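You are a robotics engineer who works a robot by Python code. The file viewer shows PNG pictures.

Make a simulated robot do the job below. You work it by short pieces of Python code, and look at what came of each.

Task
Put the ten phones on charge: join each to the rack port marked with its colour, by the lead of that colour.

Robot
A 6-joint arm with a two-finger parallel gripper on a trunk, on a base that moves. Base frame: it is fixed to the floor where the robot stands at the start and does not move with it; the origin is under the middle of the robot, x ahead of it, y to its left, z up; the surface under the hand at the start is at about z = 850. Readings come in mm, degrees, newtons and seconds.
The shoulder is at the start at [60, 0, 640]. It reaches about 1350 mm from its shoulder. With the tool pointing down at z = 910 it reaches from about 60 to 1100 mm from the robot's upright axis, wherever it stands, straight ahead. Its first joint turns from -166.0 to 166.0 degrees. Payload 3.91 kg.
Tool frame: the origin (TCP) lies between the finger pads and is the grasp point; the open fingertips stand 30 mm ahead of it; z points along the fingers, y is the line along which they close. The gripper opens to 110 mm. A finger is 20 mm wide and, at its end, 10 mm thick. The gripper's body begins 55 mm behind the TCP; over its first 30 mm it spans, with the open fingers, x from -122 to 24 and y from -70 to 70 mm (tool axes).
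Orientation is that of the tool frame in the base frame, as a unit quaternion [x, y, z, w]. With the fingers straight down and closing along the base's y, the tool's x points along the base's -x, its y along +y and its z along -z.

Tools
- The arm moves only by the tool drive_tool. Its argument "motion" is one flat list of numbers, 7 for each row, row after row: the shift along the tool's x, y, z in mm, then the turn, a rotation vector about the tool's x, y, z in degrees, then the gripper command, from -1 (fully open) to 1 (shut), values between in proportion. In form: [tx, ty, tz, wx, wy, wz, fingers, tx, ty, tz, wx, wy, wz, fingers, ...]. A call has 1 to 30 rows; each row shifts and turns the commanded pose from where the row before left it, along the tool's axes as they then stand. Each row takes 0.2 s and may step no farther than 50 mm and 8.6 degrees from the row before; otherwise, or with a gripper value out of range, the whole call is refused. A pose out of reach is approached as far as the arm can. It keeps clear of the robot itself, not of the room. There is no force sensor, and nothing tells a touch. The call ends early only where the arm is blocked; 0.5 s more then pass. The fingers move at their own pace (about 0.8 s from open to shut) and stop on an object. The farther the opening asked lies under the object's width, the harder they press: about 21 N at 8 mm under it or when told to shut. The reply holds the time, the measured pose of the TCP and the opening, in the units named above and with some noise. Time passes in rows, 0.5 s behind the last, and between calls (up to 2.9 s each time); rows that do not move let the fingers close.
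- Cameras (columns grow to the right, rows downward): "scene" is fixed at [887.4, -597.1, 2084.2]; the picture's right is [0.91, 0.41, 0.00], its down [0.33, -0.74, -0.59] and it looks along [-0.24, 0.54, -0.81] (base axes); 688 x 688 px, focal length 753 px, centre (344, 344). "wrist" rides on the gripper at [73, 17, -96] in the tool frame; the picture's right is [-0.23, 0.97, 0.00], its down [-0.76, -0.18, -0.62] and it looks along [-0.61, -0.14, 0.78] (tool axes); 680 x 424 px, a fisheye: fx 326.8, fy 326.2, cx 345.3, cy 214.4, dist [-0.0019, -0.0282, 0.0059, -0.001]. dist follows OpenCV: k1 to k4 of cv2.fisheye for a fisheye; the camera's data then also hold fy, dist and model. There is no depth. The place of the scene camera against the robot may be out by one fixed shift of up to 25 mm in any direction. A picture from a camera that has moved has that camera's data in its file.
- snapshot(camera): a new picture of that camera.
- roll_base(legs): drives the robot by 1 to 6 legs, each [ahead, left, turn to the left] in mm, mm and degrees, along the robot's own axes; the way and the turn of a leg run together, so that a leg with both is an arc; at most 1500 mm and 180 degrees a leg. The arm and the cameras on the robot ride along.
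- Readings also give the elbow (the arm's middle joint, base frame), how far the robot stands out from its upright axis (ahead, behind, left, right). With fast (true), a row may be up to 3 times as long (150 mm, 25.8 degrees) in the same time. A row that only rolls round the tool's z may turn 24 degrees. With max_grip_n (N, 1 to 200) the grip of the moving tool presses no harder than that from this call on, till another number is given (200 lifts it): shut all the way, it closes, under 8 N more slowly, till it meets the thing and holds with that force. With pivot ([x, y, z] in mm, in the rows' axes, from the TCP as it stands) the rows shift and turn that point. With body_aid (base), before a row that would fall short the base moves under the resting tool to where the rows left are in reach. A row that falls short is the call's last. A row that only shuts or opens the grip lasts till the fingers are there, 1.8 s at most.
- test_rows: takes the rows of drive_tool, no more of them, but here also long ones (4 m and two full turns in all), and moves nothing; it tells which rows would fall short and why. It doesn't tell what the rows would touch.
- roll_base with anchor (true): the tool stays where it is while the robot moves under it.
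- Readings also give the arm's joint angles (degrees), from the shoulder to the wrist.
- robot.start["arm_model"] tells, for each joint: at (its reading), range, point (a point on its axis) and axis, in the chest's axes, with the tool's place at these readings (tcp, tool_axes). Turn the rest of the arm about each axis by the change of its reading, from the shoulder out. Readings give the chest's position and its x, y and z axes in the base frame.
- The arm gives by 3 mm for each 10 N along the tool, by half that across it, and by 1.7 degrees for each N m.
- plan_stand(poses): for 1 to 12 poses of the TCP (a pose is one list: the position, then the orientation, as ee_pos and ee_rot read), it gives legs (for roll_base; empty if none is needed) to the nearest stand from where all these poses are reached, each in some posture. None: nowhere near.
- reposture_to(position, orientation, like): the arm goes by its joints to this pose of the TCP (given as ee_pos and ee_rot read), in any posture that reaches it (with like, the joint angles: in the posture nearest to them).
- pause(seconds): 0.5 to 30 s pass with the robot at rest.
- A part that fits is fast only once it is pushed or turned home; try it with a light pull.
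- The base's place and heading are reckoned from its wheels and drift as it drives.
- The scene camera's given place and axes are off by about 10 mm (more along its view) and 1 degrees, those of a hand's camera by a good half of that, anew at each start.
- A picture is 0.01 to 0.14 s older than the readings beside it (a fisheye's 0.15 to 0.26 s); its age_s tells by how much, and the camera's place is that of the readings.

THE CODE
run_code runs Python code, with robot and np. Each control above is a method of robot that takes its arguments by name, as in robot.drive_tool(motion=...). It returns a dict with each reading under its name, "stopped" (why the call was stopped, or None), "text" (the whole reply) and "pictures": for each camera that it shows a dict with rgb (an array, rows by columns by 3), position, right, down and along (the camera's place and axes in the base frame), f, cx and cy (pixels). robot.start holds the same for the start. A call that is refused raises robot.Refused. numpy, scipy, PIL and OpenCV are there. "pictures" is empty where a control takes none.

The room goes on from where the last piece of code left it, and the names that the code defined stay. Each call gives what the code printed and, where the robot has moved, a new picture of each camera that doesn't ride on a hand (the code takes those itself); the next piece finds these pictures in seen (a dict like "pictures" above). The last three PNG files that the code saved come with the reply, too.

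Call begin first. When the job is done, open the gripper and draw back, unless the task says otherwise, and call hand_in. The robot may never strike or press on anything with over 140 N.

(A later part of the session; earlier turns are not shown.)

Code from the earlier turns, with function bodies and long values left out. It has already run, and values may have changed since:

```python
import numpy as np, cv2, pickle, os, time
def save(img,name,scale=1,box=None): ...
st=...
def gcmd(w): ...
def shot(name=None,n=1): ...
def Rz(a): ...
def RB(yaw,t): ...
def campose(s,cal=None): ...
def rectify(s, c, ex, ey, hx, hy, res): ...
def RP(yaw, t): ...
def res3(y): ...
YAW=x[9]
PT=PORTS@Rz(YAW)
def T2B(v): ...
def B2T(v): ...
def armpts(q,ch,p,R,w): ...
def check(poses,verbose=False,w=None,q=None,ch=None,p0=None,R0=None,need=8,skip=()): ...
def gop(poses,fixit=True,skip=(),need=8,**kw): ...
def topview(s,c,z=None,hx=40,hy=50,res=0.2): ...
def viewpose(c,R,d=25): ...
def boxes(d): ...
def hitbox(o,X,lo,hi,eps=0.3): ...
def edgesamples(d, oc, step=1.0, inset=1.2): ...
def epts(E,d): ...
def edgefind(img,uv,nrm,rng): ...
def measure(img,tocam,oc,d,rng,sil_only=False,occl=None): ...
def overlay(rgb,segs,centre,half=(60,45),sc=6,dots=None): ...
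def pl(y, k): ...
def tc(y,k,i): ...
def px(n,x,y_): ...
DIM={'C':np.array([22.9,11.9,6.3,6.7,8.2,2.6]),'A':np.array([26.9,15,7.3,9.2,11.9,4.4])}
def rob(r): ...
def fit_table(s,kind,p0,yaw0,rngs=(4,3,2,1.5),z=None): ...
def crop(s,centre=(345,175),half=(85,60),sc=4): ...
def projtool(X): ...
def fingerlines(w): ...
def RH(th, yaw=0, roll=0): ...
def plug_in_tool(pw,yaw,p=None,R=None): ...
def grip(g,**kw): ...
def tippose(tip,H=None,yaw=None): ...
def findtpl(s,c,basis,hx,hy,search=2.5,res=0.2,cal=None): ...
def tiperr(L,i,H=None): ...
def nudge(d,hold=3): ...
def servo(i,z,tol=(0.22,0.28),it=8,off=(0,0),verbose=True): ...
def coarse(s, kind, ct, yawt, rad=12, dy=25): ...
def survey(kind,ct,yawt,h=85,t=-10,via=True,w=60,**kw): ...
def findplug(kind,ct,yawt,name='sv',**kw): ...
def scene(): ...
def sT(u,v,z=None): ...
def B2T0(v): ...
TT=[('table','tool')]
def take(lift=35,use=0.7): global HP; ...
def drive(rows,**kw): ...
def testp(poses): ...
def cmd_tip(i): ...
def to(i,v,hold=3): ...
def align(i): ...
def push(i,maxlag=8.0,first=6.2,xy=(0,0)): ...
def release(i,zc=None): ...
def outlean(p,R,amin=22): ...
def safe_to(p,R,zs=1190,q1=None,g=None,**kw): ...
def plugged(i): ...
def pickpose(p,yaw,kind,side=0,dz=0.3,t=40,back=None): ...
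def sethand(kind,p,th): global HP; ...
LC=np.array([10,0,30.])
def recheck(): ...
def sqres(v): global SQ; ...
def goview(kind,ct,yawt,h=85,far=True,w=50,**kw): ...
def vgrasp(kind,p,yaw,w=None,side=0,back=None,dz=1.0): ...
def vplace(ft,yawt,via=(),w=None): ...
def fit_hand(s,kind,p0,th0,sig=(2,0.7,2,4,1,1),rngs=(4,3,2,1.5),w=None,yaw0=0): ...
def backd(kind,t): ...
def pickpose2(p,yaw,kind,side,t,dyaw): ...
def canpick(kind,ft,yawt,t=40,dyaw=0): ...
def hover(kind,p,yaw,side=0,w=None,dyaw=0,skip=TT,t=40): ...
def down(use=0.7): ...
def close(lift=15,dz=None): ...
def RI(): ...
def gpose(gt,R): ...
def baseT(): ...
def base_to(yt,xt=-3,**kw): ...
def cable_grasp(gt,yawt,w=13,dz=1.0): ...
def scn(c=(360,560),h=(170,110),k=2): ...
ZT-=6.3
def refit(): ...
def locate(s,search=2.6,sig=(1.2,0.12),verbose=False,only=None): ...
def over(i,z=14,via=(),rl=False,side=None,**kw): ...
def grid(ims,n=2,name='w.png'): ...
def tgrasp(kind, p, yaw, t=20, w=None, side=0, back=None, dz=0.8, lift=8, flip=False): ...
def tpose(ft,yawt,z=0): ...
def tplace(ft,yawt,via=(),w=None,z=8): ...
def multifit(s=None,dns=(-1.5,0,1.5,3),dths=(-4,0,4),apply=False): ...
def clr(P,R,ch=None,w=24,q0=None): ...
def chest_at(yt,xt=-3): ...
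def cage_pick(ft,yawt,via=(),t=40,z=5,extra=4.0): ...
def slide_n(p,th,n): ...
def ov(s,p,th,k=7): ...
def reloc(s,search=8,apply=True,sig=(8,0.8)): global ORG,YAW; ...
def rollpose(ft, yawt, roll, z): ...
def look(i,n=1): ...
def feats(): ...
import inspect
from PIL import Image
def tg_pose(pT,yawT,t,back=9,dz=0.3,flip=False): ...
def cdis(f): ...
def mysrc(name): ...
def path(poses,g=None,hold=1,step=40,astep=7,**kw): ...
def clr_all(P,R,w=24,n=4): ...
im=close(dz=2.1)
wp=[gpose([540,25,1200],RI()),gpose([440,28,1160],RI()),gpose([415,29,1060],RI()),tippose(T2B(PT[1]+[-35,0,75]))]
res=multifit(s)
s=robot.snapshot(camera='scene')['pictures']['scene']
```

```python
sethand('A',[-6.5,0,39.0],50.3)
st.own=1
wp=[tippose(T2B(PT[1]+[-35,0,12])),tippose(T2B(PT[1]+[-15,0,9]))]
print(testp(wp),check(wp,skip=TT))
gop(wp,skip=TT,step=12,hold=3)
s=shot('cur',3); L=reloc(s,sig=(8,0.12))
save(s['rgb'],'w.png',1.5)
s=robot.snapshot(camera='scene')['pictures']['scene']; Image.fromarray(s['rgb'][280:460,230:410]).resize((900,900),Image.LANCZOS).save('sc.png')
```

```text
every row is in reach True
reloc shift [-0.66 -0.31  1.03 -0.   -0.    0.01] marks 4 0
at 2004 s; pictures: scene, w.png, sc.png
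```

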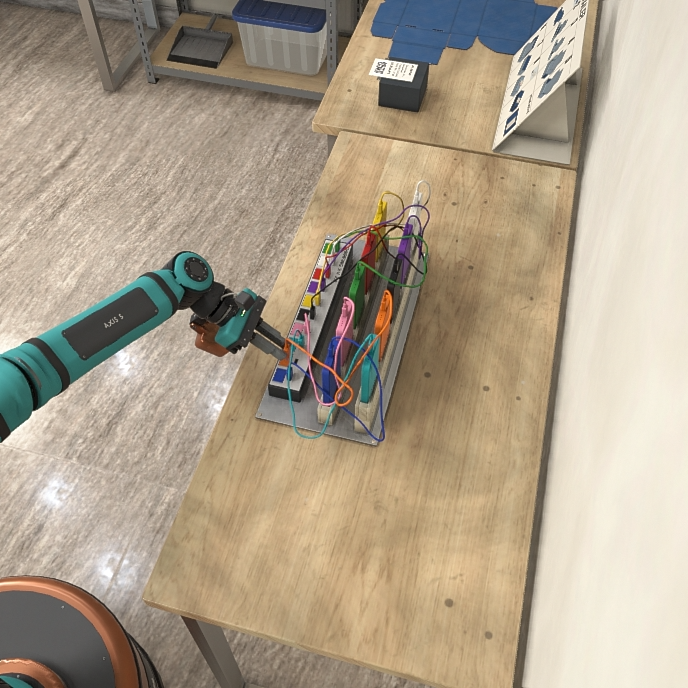

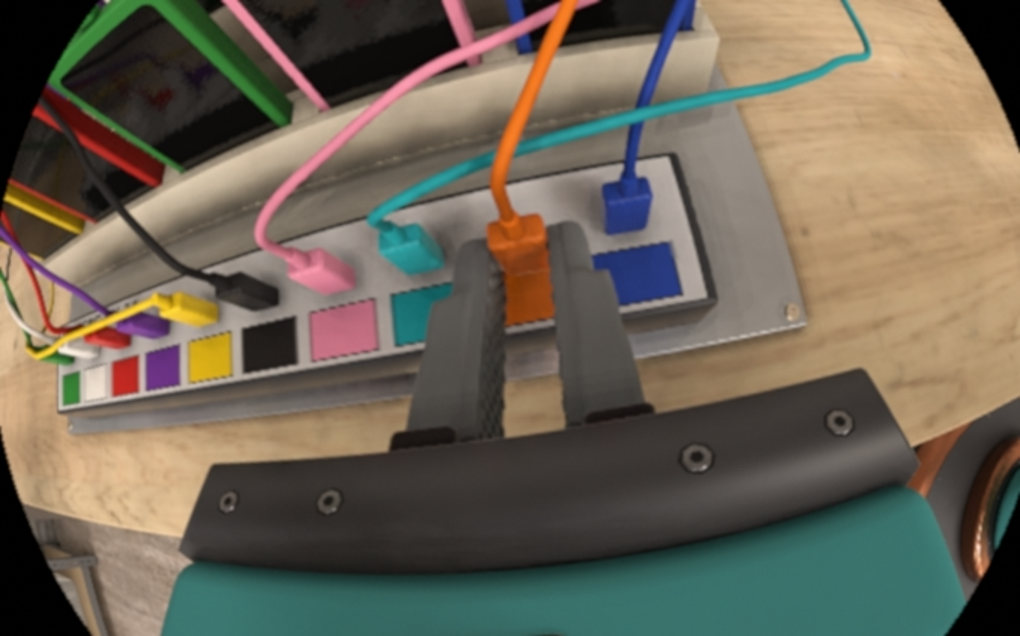

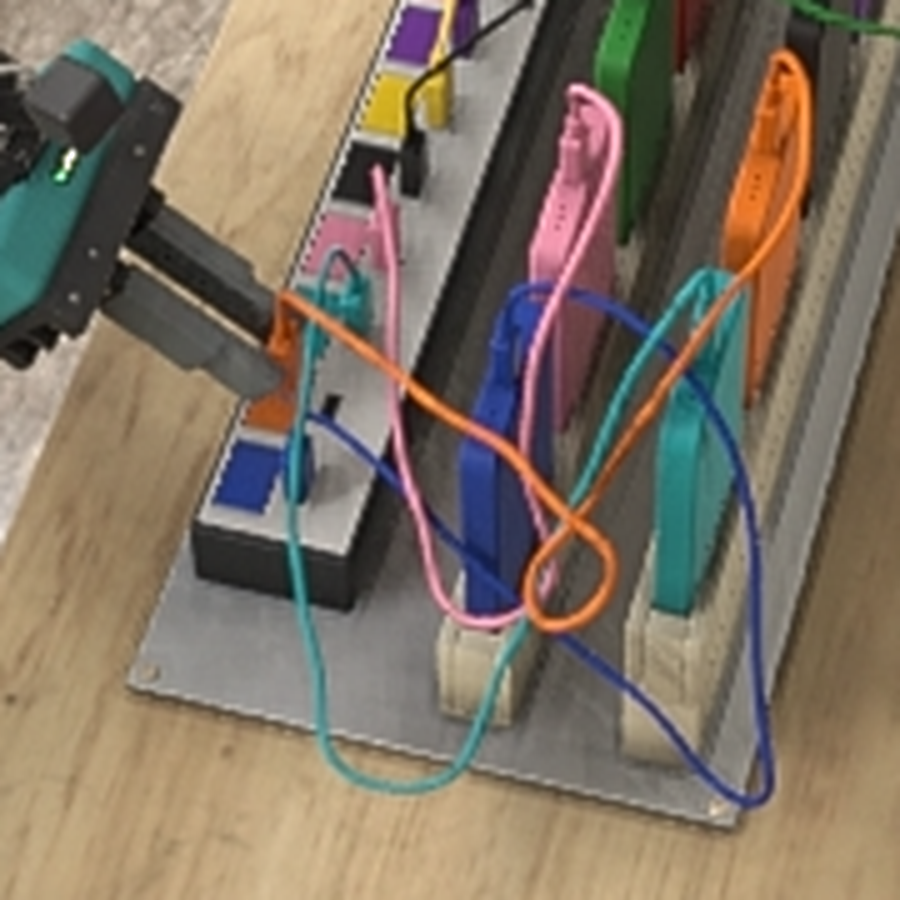

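```python
ims=over(1,z=9)
save(ims[0],'f.png'); save(ims[1],'w.png',1.5); res=multifit()
```

```text
aligned [0.08 0.04 2.57] sd [0.27 0.51 0.68] marks 4 0 scatter [0.2  0.2  0.28] rot [-0.21 -0.25 -0.1 ]
['sq4', 'sq5', 'sq6', 'sq7']
34.9 p [-7.1  -0.04 38.21] th 52.8 a 18.6 n 3.8 [0.05 0.34]
32.3 p [-7.02  0.03 38.02] th 50.4 a 18.2 n 4.7 [-0.29  0.05]
23.6 p [-6.12 -0.13 38.98] th 49.4 a 18.1 n 3.7 [-0.23  0.12]
23.4 p [-6.14 -0.1  38.57] th 47.9 a 17.7 n 4.5 [-0.45  0.09]
23.1 p [-6.35 -0.11 39.05] th 48.0 a 18.2 n 4.2 [-0.48 -0.1 ]
at 2009 s; pictures: scene, f.png, w.png
```

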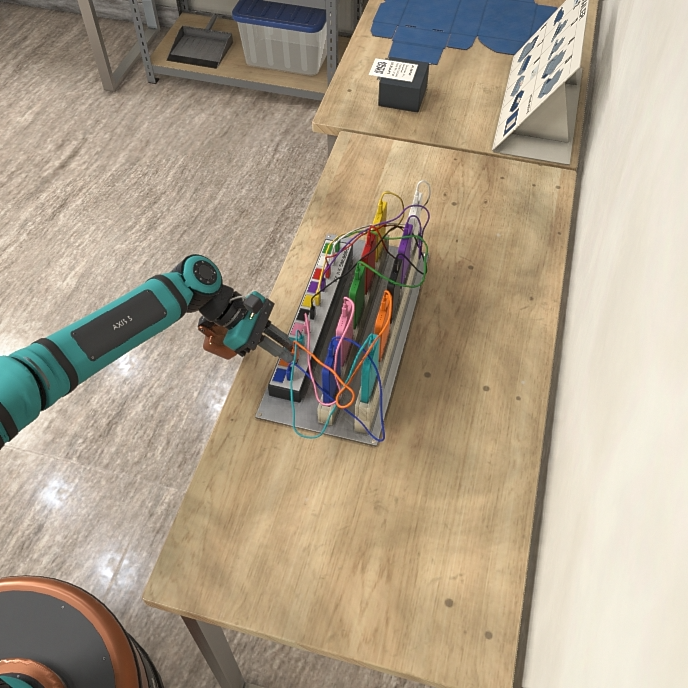

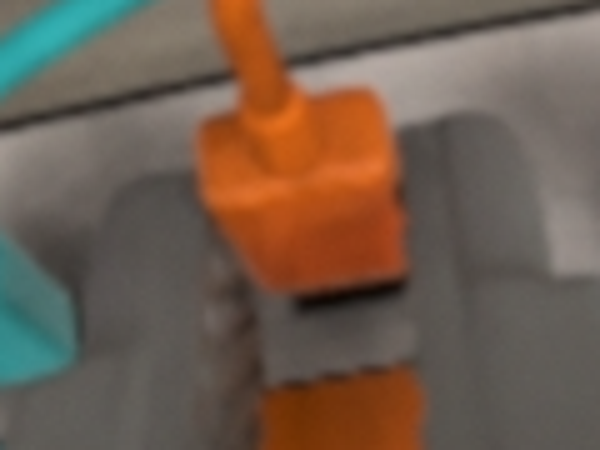

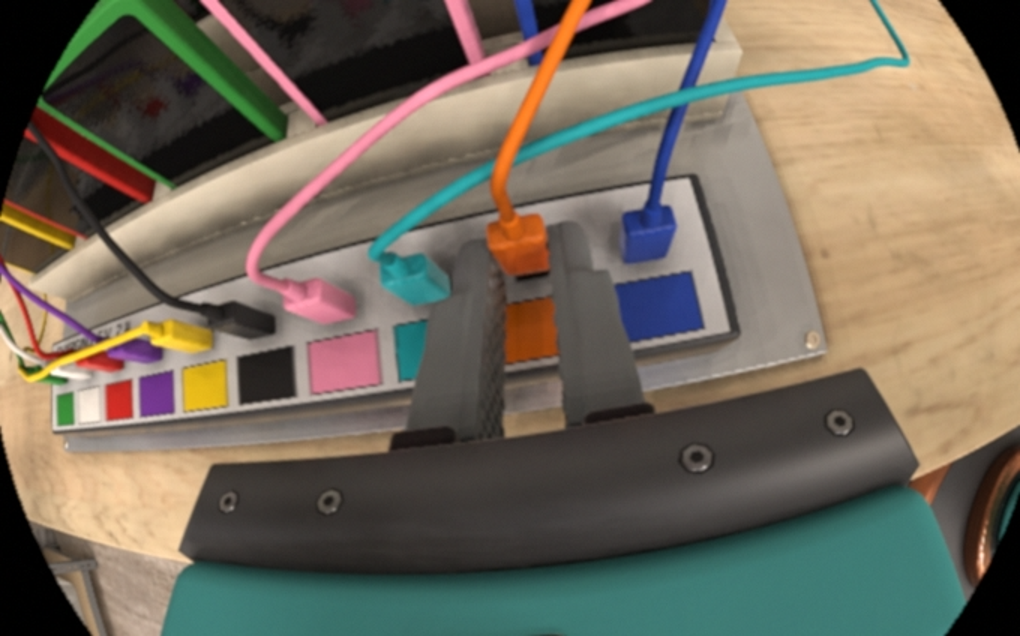

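```python
ok=push(1)
s=shot('cur'); grid([crop(s,(345,170),(68,45),5)],1,'f.png'); print(ok,st.e)
```

```text
seated 0.8:(0.3 -0.1 0.1) -0.7:(-0.4 -0.4 -0.5) -2.2:(-0.1 0.5 -2.1) -3.7:(-0.2 -0.5 -2.1) -5.2:(-0.4 -0.3 -3.2) -7.2:(-0.1 0.3 -4.7) -9.2:(-0.2 0.1 -5.0) -11.2:(-0.1 0.3 -7.8) -13.2:(0.1 0.3 -9.5) -15.2:(0.1 0.6 -10.0) -17.2:(0.0 0.2 -9.5)
True [ 0.02  0.2  -9.5 ]
at 2019 s; pictures: scene, f.png
```

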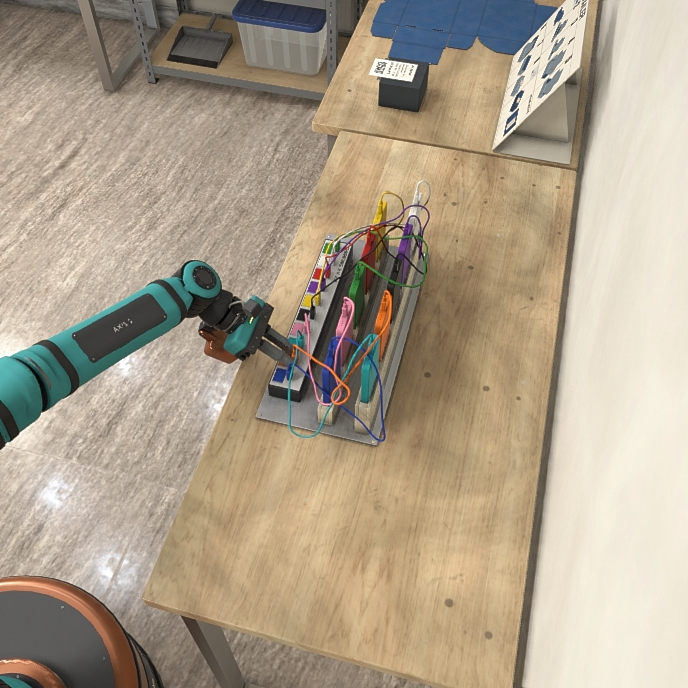

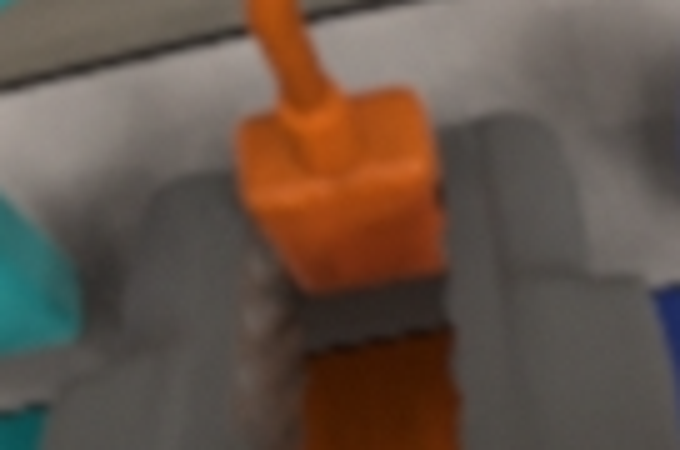

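```python
ims=release(1); plugged(1)
save(ims[0],'f.png'); save(ims[1],'w.png',1.5)
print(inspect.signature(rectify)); print(cdis(rectify)); print(B2T(st.p))
```

```text
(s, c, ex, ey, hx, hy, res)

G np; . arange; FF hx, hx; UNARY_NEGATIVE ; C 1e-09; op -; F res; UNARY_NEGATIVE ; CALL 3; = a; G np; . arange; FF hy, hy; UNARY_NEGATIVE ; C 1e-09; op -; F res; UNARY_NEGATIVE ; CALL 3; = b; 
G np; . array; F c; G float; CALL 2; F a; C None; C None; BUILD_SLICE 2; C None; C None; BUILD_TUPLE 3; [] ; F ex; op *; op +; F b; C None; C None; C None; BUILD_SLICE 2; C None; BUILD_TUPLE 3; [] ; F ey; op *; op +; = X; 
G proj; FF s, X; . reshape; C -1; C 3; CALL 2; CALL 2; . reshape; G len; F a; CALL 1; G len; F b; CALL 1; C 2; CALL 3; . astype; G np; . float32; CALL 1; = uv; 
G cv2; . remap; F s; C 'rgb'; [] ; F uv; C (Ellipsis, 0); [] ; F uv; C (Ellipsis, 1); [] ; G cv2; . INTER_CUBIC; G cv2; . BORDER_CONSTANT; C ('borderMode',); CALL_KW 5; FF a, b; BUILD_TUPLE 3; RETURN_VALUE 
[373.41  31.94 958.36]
at 2023 s; pictures: scene, f.png, w.png
```

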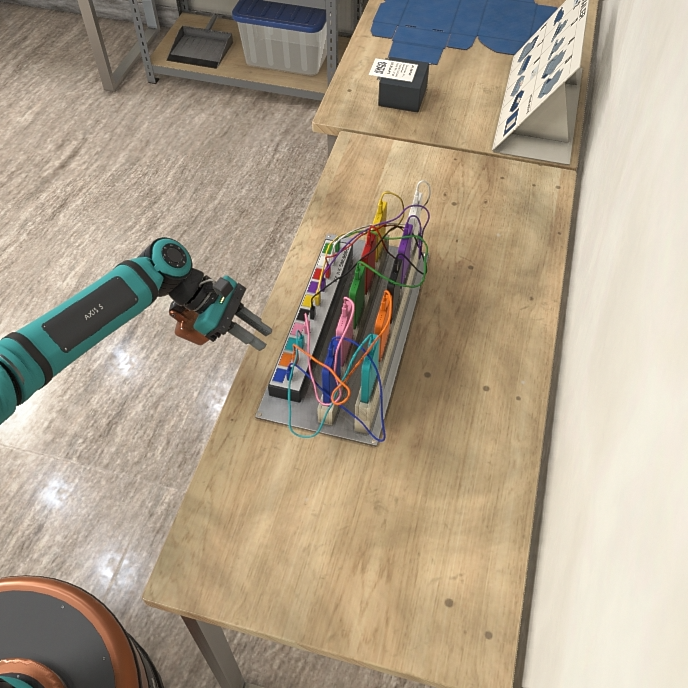

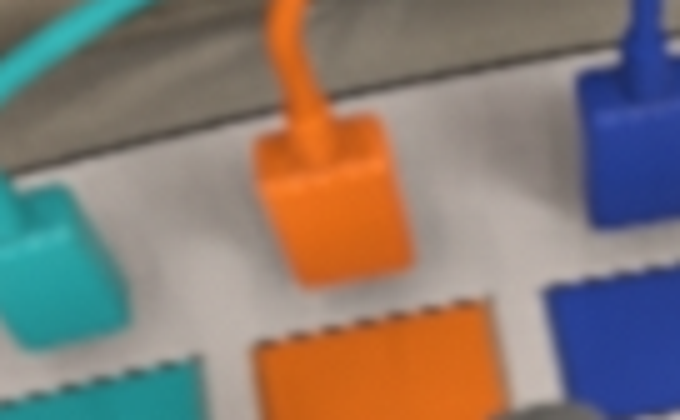

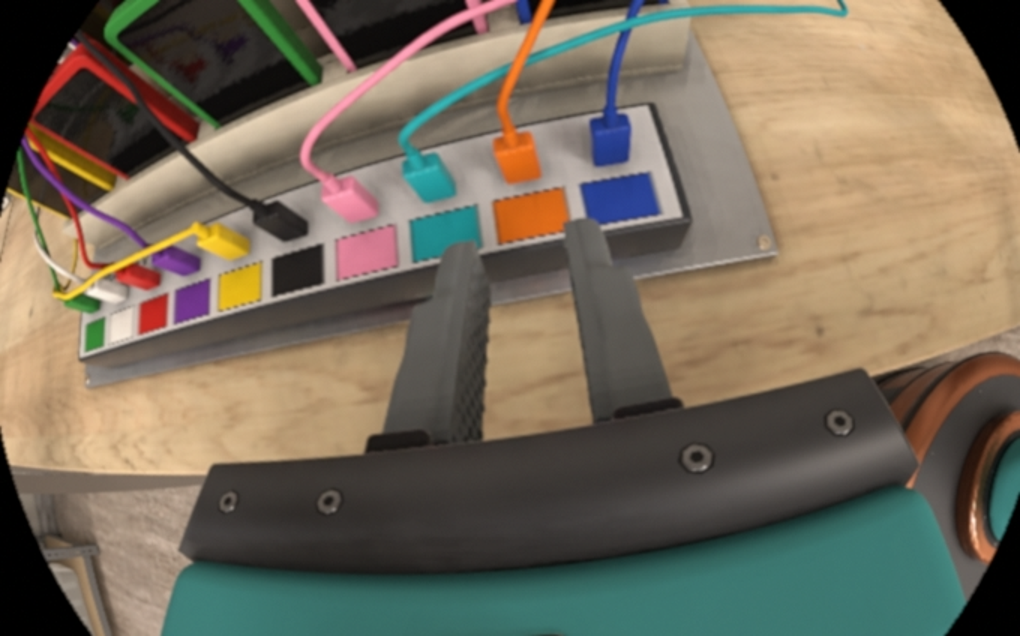

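```python
Rv=RB(YAW,78)
def tp(x,y,z,R): return (T2B([x,y,z]),R)
vs=[tp(378,y,932,Rv) for y in (25,100,176,252,320)]
print(testp([tp(365,30,955,Rv)]+vs),check([tp(365,30,955,Rv)]+vs,w=100,verbose=True))
```

```text
ok margin 33.9 ikerr 0.0 jump 5.2 q end [-93.  44.  57. -79.  81. -81.] j7 -81.0 -63.0 {('rack', 'tool'): 28.1}
every row is in reach True
at 2023 s; pictures: scene
```

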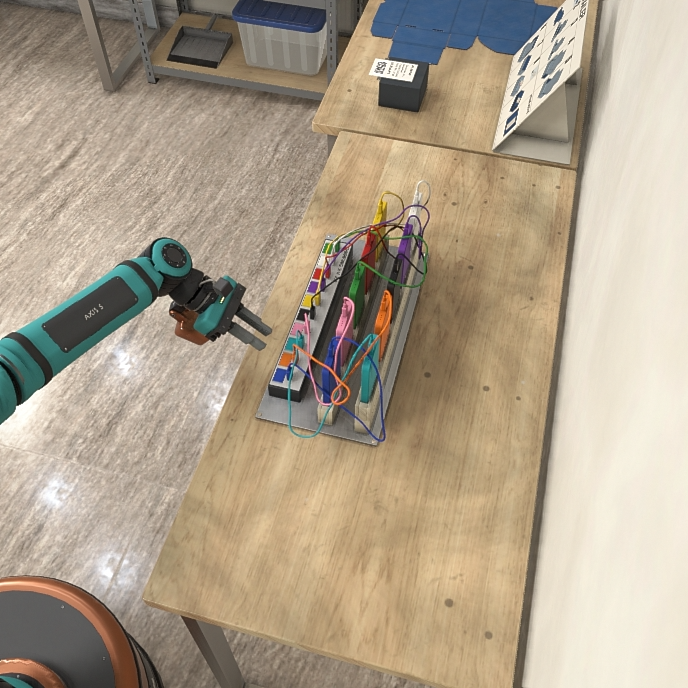

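```python
gop([tp(365,30,955,Rv)],g=-1,hold=2)
SV=[]
for v in vs:
    gop([v],hold=4,step=20)
    s=shot('cur',5); SV.append(s)
    L=locate(s,search=5,sig=(4,0.2)); s['L']=L
    print(None if L is None else (L['y'],L['n']))
ex=np.array([0,0,1.]); ey=Rz(YAW)[:,1]
rows=[]
for s,y in zip(SV,(25,100,176,252,320)):
    im,a_,b_=rectify(s,T2B([452.75,y,903]),ex,ey,28,85,0.125); im=im.copy()
    for z in (891.6,918.6):
        r=int(round((28-(z-903))/0.125)); im[r,::6]=(255,0,255)
    rows.append(im)
Image.fromarray(np.vstack(rows[:3])).save('a.png'); Image.fromarray(np.vstack(rows[3:])).save('b.png'); save(SV[3]['rgb'],'w.png',1.5)
```

```text
(array([ 1.13,  0.27,  0.6 ,  0.02, -0.01, -0.02]), 3)
(array([ 0.98, -0.63, -0.61,  0.02,  0.  , -0.03]), 2)
(array([ 1.18, -0.61,  1.65,  0.05, -0.01, -0.08]), 4)
(array([ 0.06, -0.68, -0.87,  0.09,  0.02, -0.03]), 3)
(array([ 1.27, -0.96,  0.23,  0.03, -0.  , -0.04]), 2)
at 2033 s; pictures: scene, a.png, b.png, w.png
```

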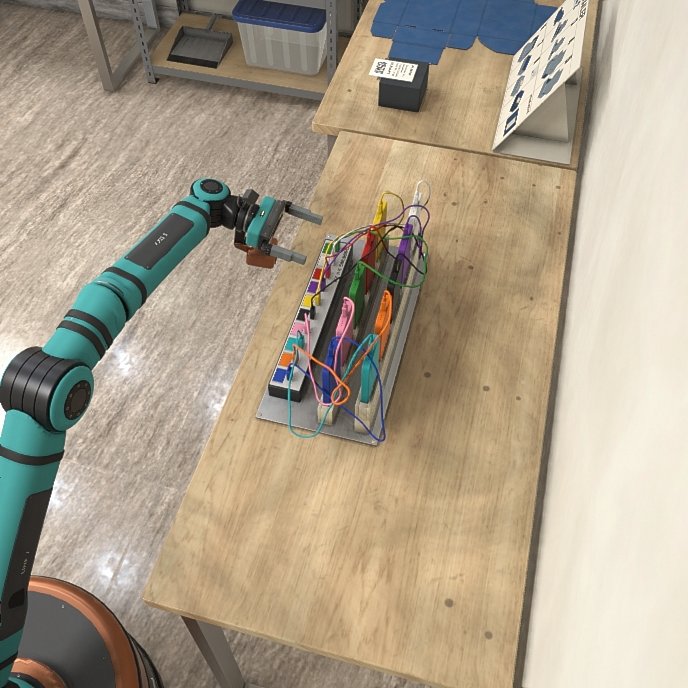

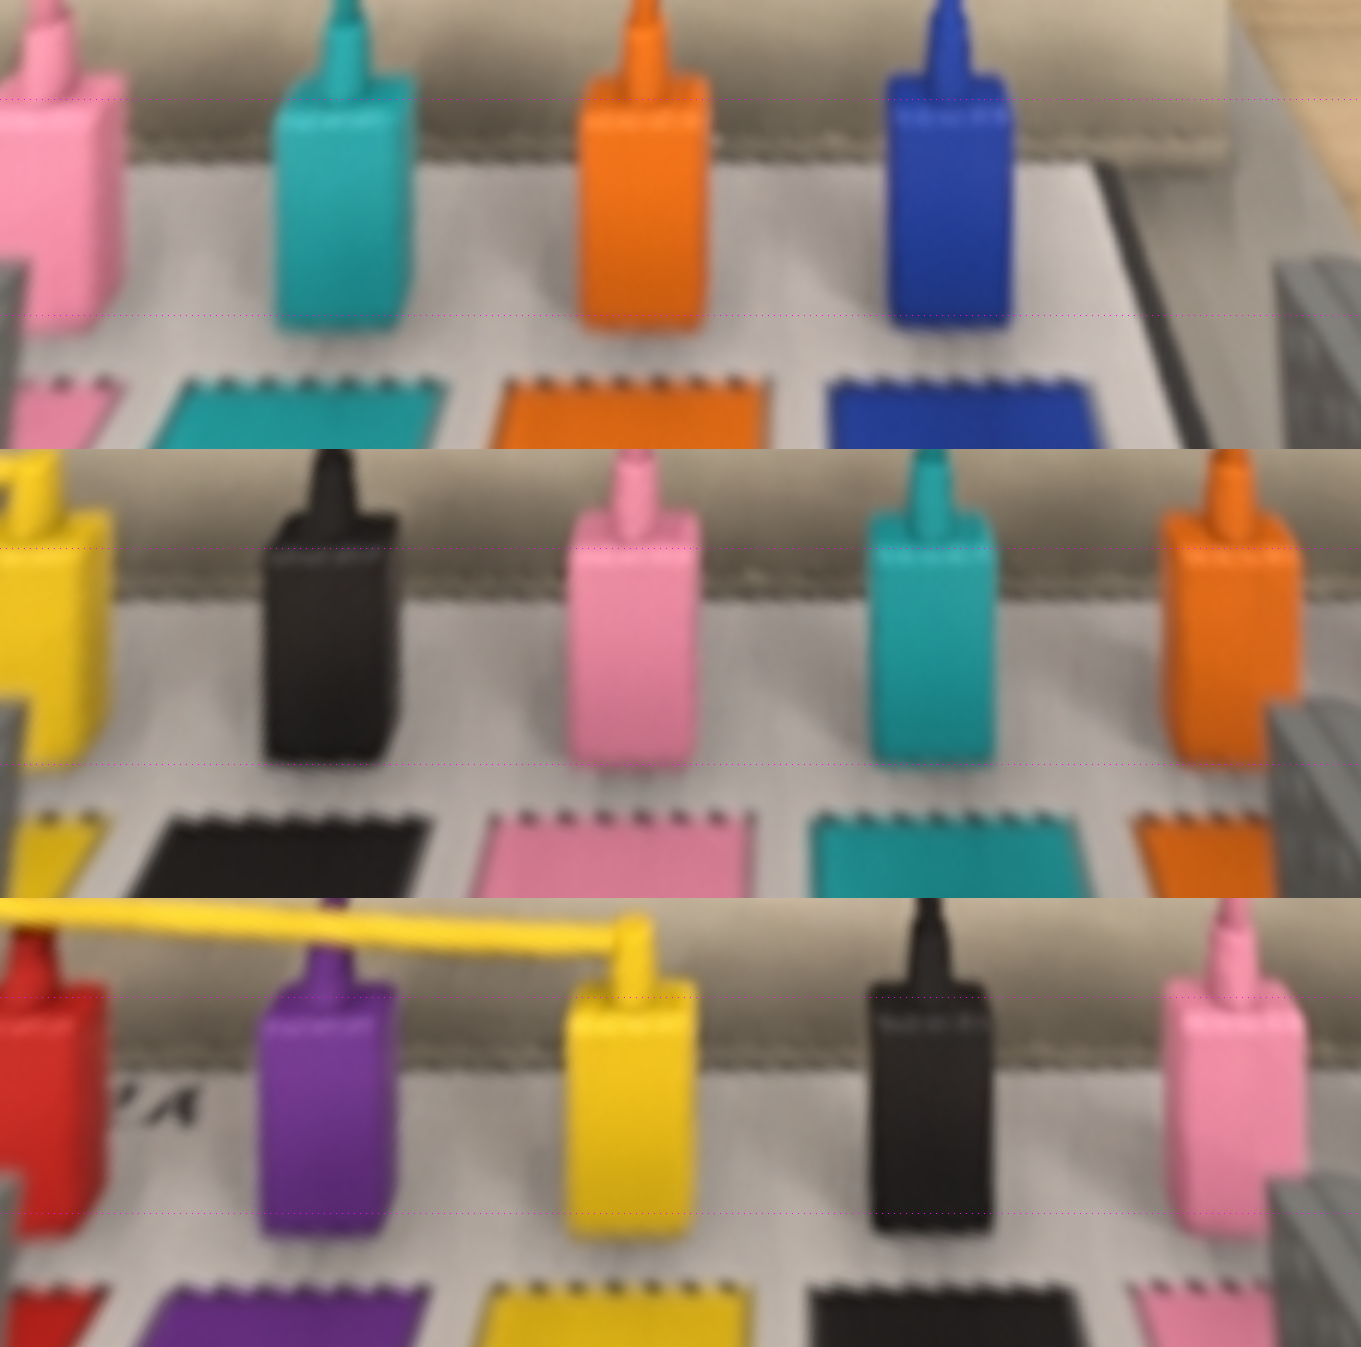

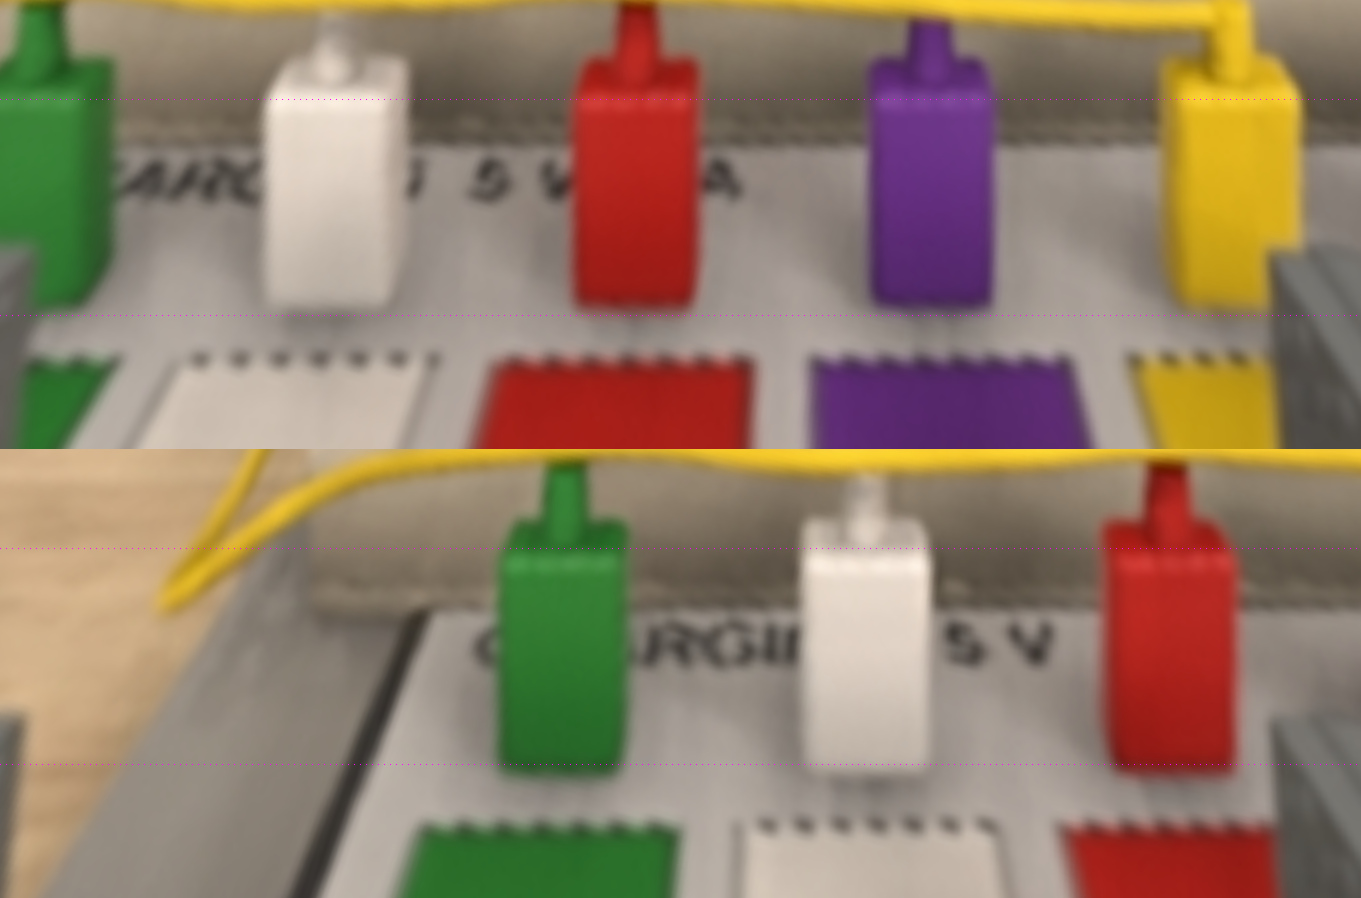

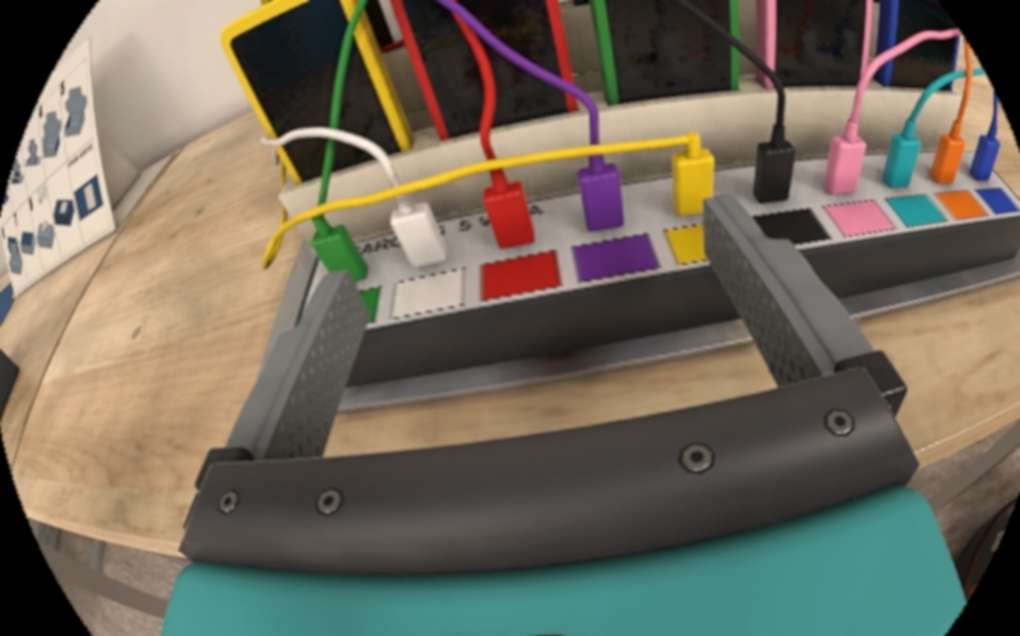

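```python
Rw=RB(YAW,100)
ys=(300,208,116,24)
ws=[tp(405,y,1022,Rw) for y in ys]
pre=[tp(370,315,990,RB(YAW,88))]
print(testp(pre+ws),check(pre+ws,w=110,verbose=True))
gop(pre,hold=0,fixit=False)
SW=[]
for v in ws:
    gop([v],hold=4,step=20)
    s=shot('cur',8); SW.append(s)
def plugview(s,i,res=0.125):
    c=PT[i].copy(); c[0]-=3.0; c[2]+=6
    return rectify(s,T2B(c),ex,ey,26,17,res)[0]
ysel=np.array(ys)
rowsN=[];rowsF=[]
for k in range(4,-1,-1):
    j=int(np.argmin(abs(ysel-17-PT[10+k][1]-0))); rowsN.append(plugview(SW[j],10+k)); rowsF.append(plugview(SW[j],15+k))
Image.fromarray(np.vstack([np.hstack(rowsF),np.hstack(rowsN)])).save('a.png'); save(SW[1]['rgb'],'w.png',2)
```

```text
ok margin 30.4 ikerr 0.0 jump 4.2 q end [ -88.   15.  103. -104.   84.  -60.] j7 -81.0 -60.0 {('table', 'tool'): 30.7}
every row is in reach True
at 2042 s; pictures: scene, a.png, w.png
```

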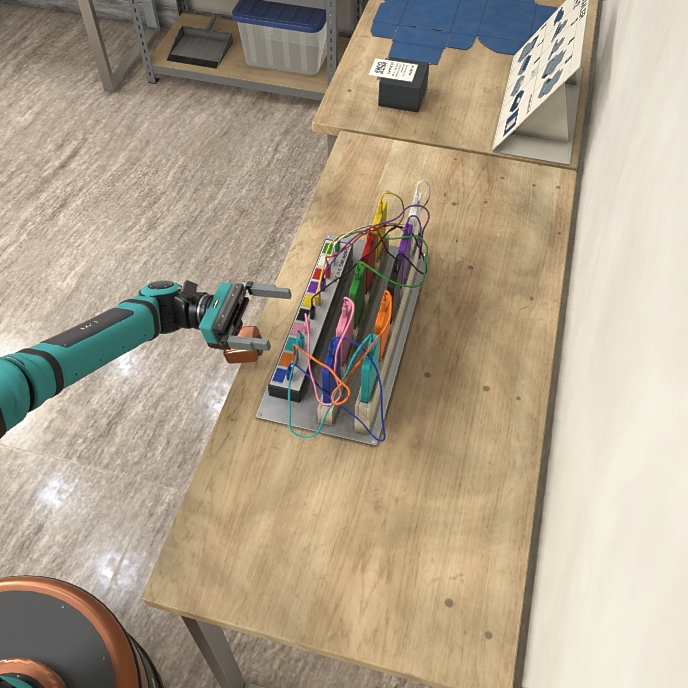

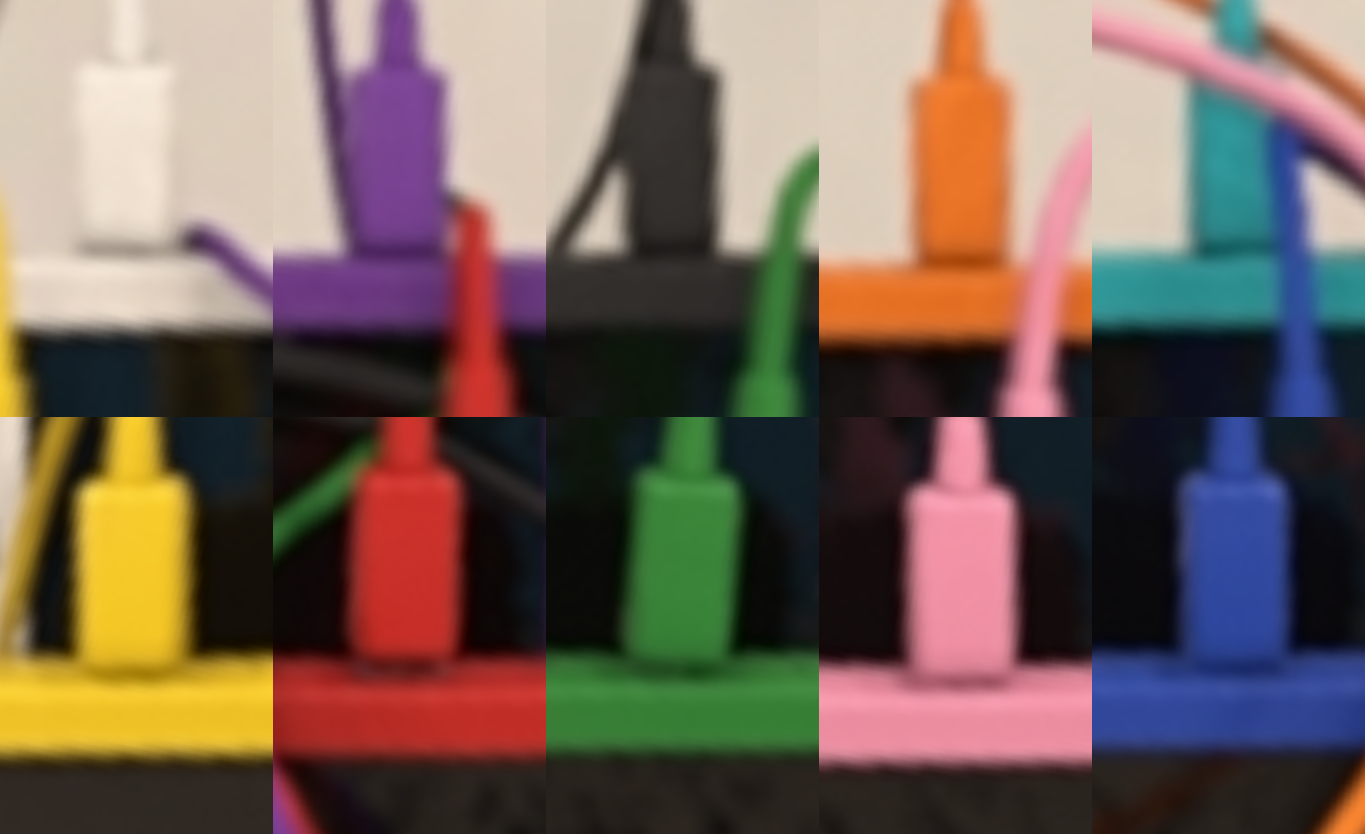

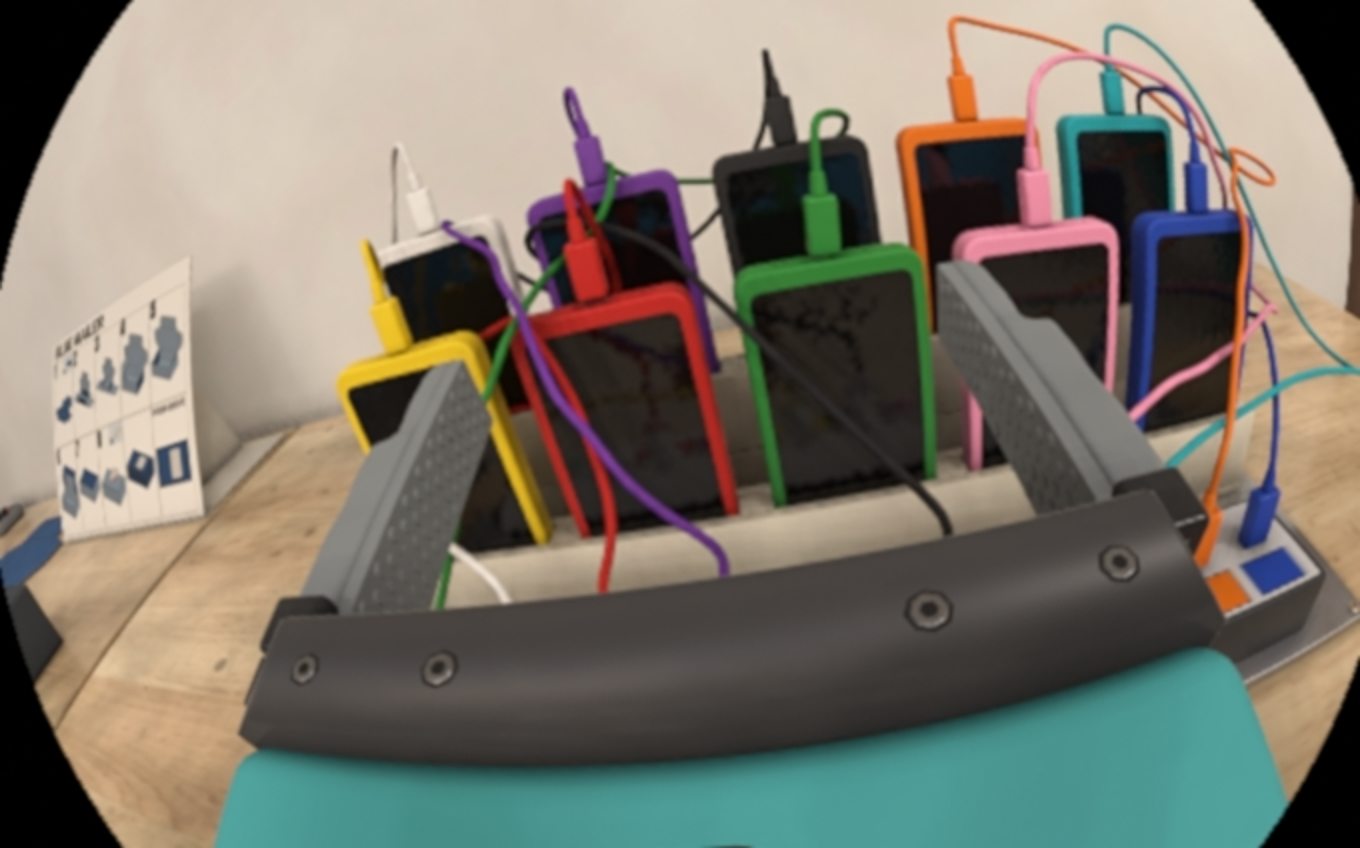

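```python
from scipy.ndimage import gaussian_filter1d as g1
names=['blue','pink','green','red','yellow','teal','orange','black','purple','white']
def edge(prof,zs,z0,rng,sign):
    d=np.gradient(g1(prof,1.5,axis=0),axis=0); m=np.linalg.norm(d,axis=1); sel=abs(zs-z0)<rng
    w=np.where(sel,np.maximum(m-0.5*m[sel].max(),0),0); return (w*zs).sum()/w.sum()
for i in range(10,20):
    out=[]
    for s,y in zip(SW,ys):
        if abs(y-17-PT[i][1])>125: continue
        c=PT[i].copy(); c[2]+=6
        cam=B2T(campose(s)[0])
        # top edge: rear edge of the top face; screen edge: on the phone's front face
        c1=c+[3.0,0,0]; im,a_,b_=rectify(s,T2B(c1),ex,ey,30,12,0.125); lin=(im.astype(float)/255)**2.2
        sh=lin[:,(abs(b_)>4.2)&(abs(b_)<5.0)].mean(1); zt=edge(sh,a_+6,23.5,3.5,1)
        c2=c+[-4.8,0,0]; im,a_,b_=rectify(s,T2B(c2),ex,ey,30,12,0.125); lin=(im.astype(float)/255)**2.2
        zb=edge(lin[:,abs(b_)<6].mean(1),a_+6,-10,4,1)
        out.append('%.2f (%.1f)'%(zt-zb,zb))
    print(names[i-10],out)
print(DIM)
ims=[plugview(s,13,0.08) for s in SW[:2]]+[plugview(s,12,0.08) for s in SW[1:3]]
Image.fromarray(np.hstack(ims)).save('a.png')
```

```text
blue ['31.16 (-9.9)', '31.62 (-8.3)']
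pink ['32.16 (-8.5)', '31.86 (-10.1)', '31.63 (-8.4)']
green ['31.65 (-9.1)', '32.02 (-8.6)', '31.60 (-10.2)']
red ['33.56 (-9.2)', '33.84 (-8.9)']
yellow ['31.82 (-9.0)']
teal ['32.87 (-9.5)', '28.70 (-7.8)']
orange ['32.04 (-7.9)', '31.88 (-9.5)', '31.09 (-8.0)']
black ['32.19 (-8.4)', '31.92 (-8.0)', '32.14 (-9.7)']
purple ['31.78 (-8.2)', '31.32 (-7.9)']
white ['31.96 (-8.2)']
{'C': array([22.9, 11.9,  6.3,  6.7,  8.2,  2.6]), 'A': array([26.9, 15. ,  7.3,  9.2, 11.9,  4.4])}
at 2042 s; pictures: a.png
```

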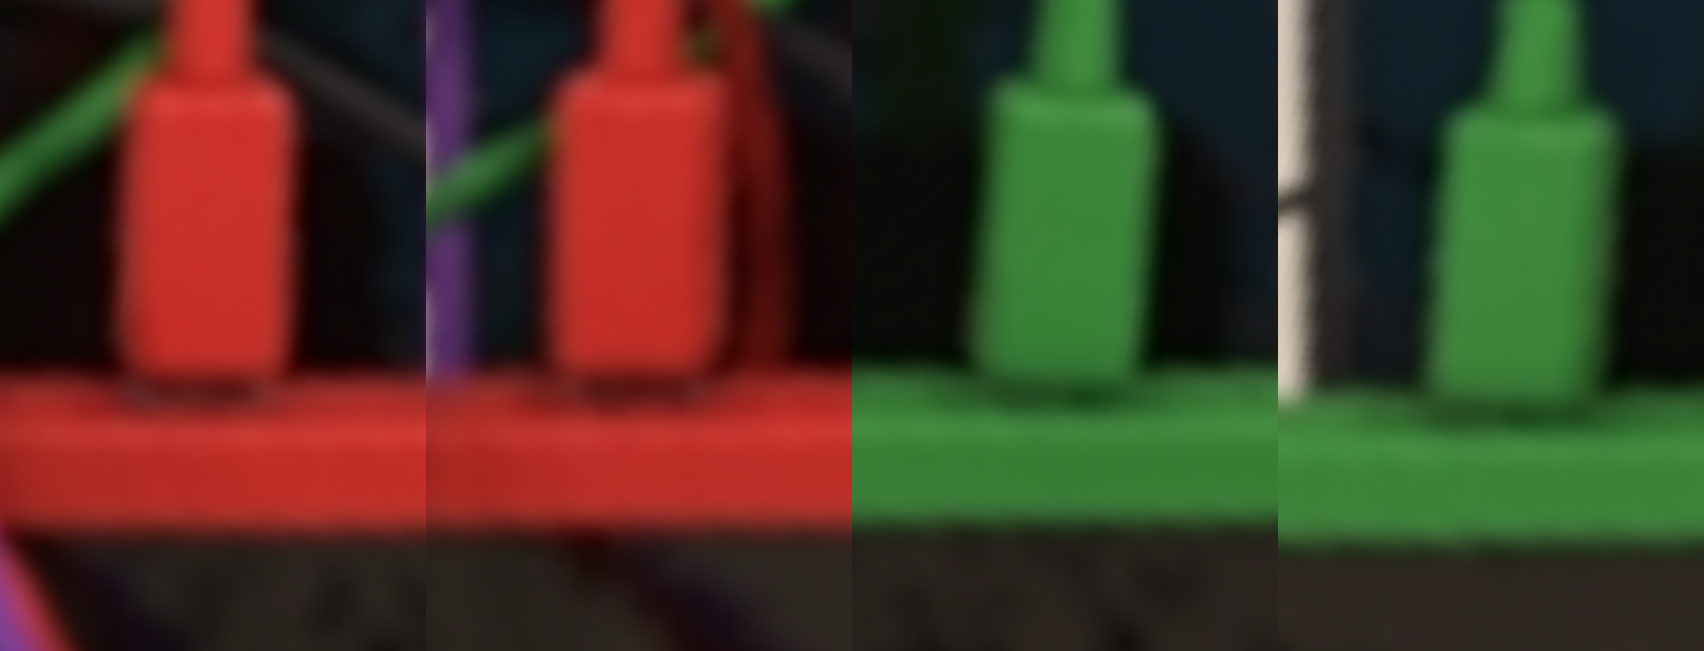

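```python
p_=T2B([700,-200,ZT+3.15]); Pq,Rq=pickpose2(p_,YAW,'C',0,37,0); pC=plug_in_tool(p_,YAW,Pq,Rq)
R0=RH(53); print(pC,(pC-LC)@R0)
sethand('C',pC,53); st.own=13
def tpz(dx,dz,dy=0): return tippose(T2B(PT[13]+[dx,dy,dz]))
wp=[tp(360,60,1090,RB(YAW,80)),tp(400,230,1100,RB(YAW,60)),tpz(-70,35),tpz(-30,0),tpz(0,-5.2)]
print(testp(wp)); print(check(wp,verbose=True,skip=[('plug13','tool'),('near','tool'),('arcs','tool')]))
print(cdis(look)); print(cdis(align)); print(cdis(tiperr))
```

```text
[-5.04  0.   37.39] [16.46  0.    3.15]
every row is in reach
ok margin 29.6 ikerr 0.0 jump 5.7 q end [ -82.   42.   41.  -50.   80. -107.] j7 -107.0 -64.0 {('plug12', 'tool'): 18.9, ('arcs', 'tool'): -15.5, ('near', 'tool'): 2.0, ('plug14', 'tool'): 19.1}
True

G shot; C 'cur'; F n; CALL 2; = s; G locate; F s; CALL 1; = L; 
F L; POP_JUMP_IF_NONE to L1; F L; C 'n'; [] ; C 2; COMPARE_OP bool(<); POP_JUMP_IF_FALSE to L2; 
G shot; C 'cur'; C 3; CALL 2; = s; G locate; F s; CALL 1; = L; 
F L; POP_JUMP_IF_NOT_NONE to L2; G locate; F s; C 6; C (4, 0.12); C ('search', 'sig'); CALL_KW 3; = L; 
G tiperr; FF L, i; CALL 2; UNPACK_SEQUENCE 2; =_= e, sd; F L; G st; STORE_ATTR L; F s; G st; STORE_ATTR s; 
FF e, sd; BUILD_TUPLE 2; RETURN_VALUE 

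G look; F i; CALL 1; UNPACK_SEQUENCE 2; =_= e, sd; F e; G cmd_tip; F i; CALL 1; op -; G st; STORE_ATTR off; 
G lg; G st; . L; C 'R'; [] ; G RB; G YAW; G HP; C 'th'; [] ; CALL 2; . T; op @; CALL 1; = dR; 
G np; . degrees; G np; . linalg; . norm; F dR; CALL 1; CALL 1; C 0.5; COMPARE_OP bool(>); POP_JUMP_IF_FALSE to L1; 
G st; . p; G st; . R; G HP; C 'tip'; [] ; op @; op +; = tip; G rv; F dR; UNARY_NEGATIVE ; CALL 1; G st; . R; op @; = R; G move; FF tip, R; G HP; C 'tip'; [] ; op @; op -; F R; C 3; C ('hold',); CALL_KW 3; G look; F i; CALL 1; UNPACK_SEQUENCE 2; =_= e, sd; F e; G cmd_tip; F i; CALL 1; op -; G st; STORE_ATTR off; 
BUILD_LIST 0; = offs; 
C (7, 5, 3.5, 2.2); GET_ITER ; FOR_ITER to L3; = z; 
G to; F i; C 0; C 0; F z; BUILD_LIST 3; CALL 2; G look; F i; CALL 1; UNPACK_SEQUENCE 2; =_= e, sd; F offs; . append; F e; G cmd_tip; F i; CALL 1; op -; CALL 1; G np; . mean; F offs; C 0; CALL 2; G st; STORE_ATTR off; JUMP_BACKWARD to L2; 
G print; C 'aligned'; F e; C 'sd'; F sd; C 'marks'; G st; . L; C 'n'; [] ; G st; . L; C 'bad'; [] ; C 'scatter'; G np; . std; F offs; C 0; CALL 2; C 'rot'; G np; . degrees; G lg; G st; . L; C 'R'; [] ; G RB; G YAW; G HP; C 'th'; [] ; CALL 2; . T; op @; CALL 1; CALL 1; CALL 11; 
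G crop; G st; . s; C (345, 170); C (60, 45); C 5; CALL 4; RETURN_VALUE 

F H; POP_JUMP_IF_NOT_NONE to L1; G HP; JUMP_FORWARD to L2; F H; = H; 
F L; C 'p'; [] ; F L; C 'R'; [] ; F H; C 'tip'; [] ; op @; op +; =_F tip, tip; F L; C 'o'; [] ; op -; = r; G np; . c_; G np; . eye; C 3; CALL 1; G np; . radians; C 1; CALL 1; G np; . array; C 0; F r; C 2; [] ; F r; C 1; [] ; UNARY_NEGATIVE ; BUILD_LIST 3; F r; C 2; [] ; UNARY_NEGATIVE ; C 0; F r; C 0; [] ; BUILD_LIST 3; F r; C 1; [] ; F r; C 0; [] ; UNARY_NEGATIVE ; C 0; BUILD_LIST 3; BUILD_LIST 3; CALL 1; op *; BUILD_TUPLE 2; [] ; = J; 
G B2T; F tip; CALL 1; G PT; F i; [] ; op -; G np; . sqrt; G np; . diag; G Rz; G YAW; UNARY_NEGATIVE ; CALL 1; F J; op @; F L; C 'cov'; [] ; op @; F J; . T; op @; G Rz; G YAW; CALL 1; op @; CALL 1; CALL 1; BUILD_TUPLE 2; RETURN_VALUE
at 2042 s; pictures: scene
```

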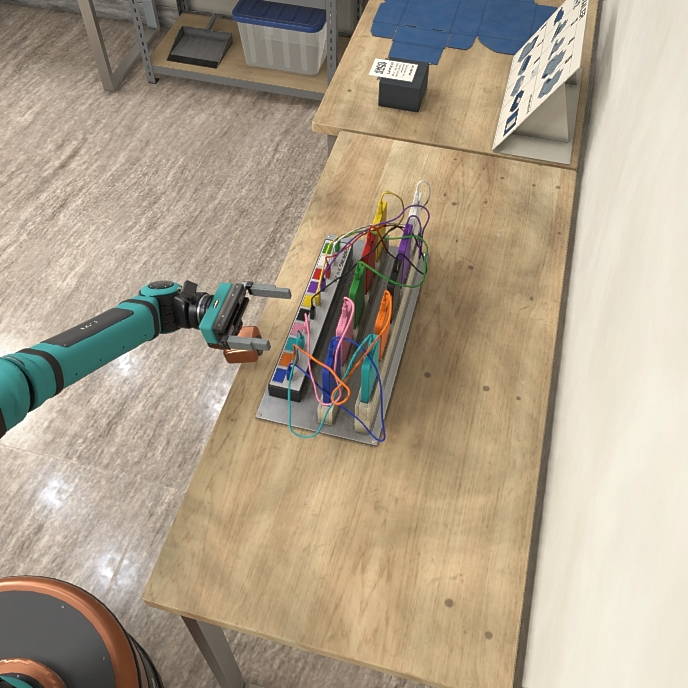

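```python
R0=RH(53); sethand('C',LC+18.0*R0[:,0]+3.6*R0[:,2],53)
wp=[tp(360,60,1090,RB(YAW,80)),tp(400,230,1100,RB(YAW,60)),tpz(-55,30)]
gop(wp,g=gcmd(21),hold=4,step=30)
s=shot('cur',3); L=reloc(s,sig=(8,0.12)); save(s['rgb'],'w.png',2)
print(B2T(st.p),st.r['opening'])
s=robot.snapshot(camera='scene')['pictures']['scene']; Image.fromarray(s['rgb'][160:320,290:450]).resize((960,960),Image.LANCZOS).save('sc.png')
```

```text
reloc failed
[ 460.98  254.33 1078.07] 21.0
at 2045 s; pictures: scene, w.png, sc.png
```

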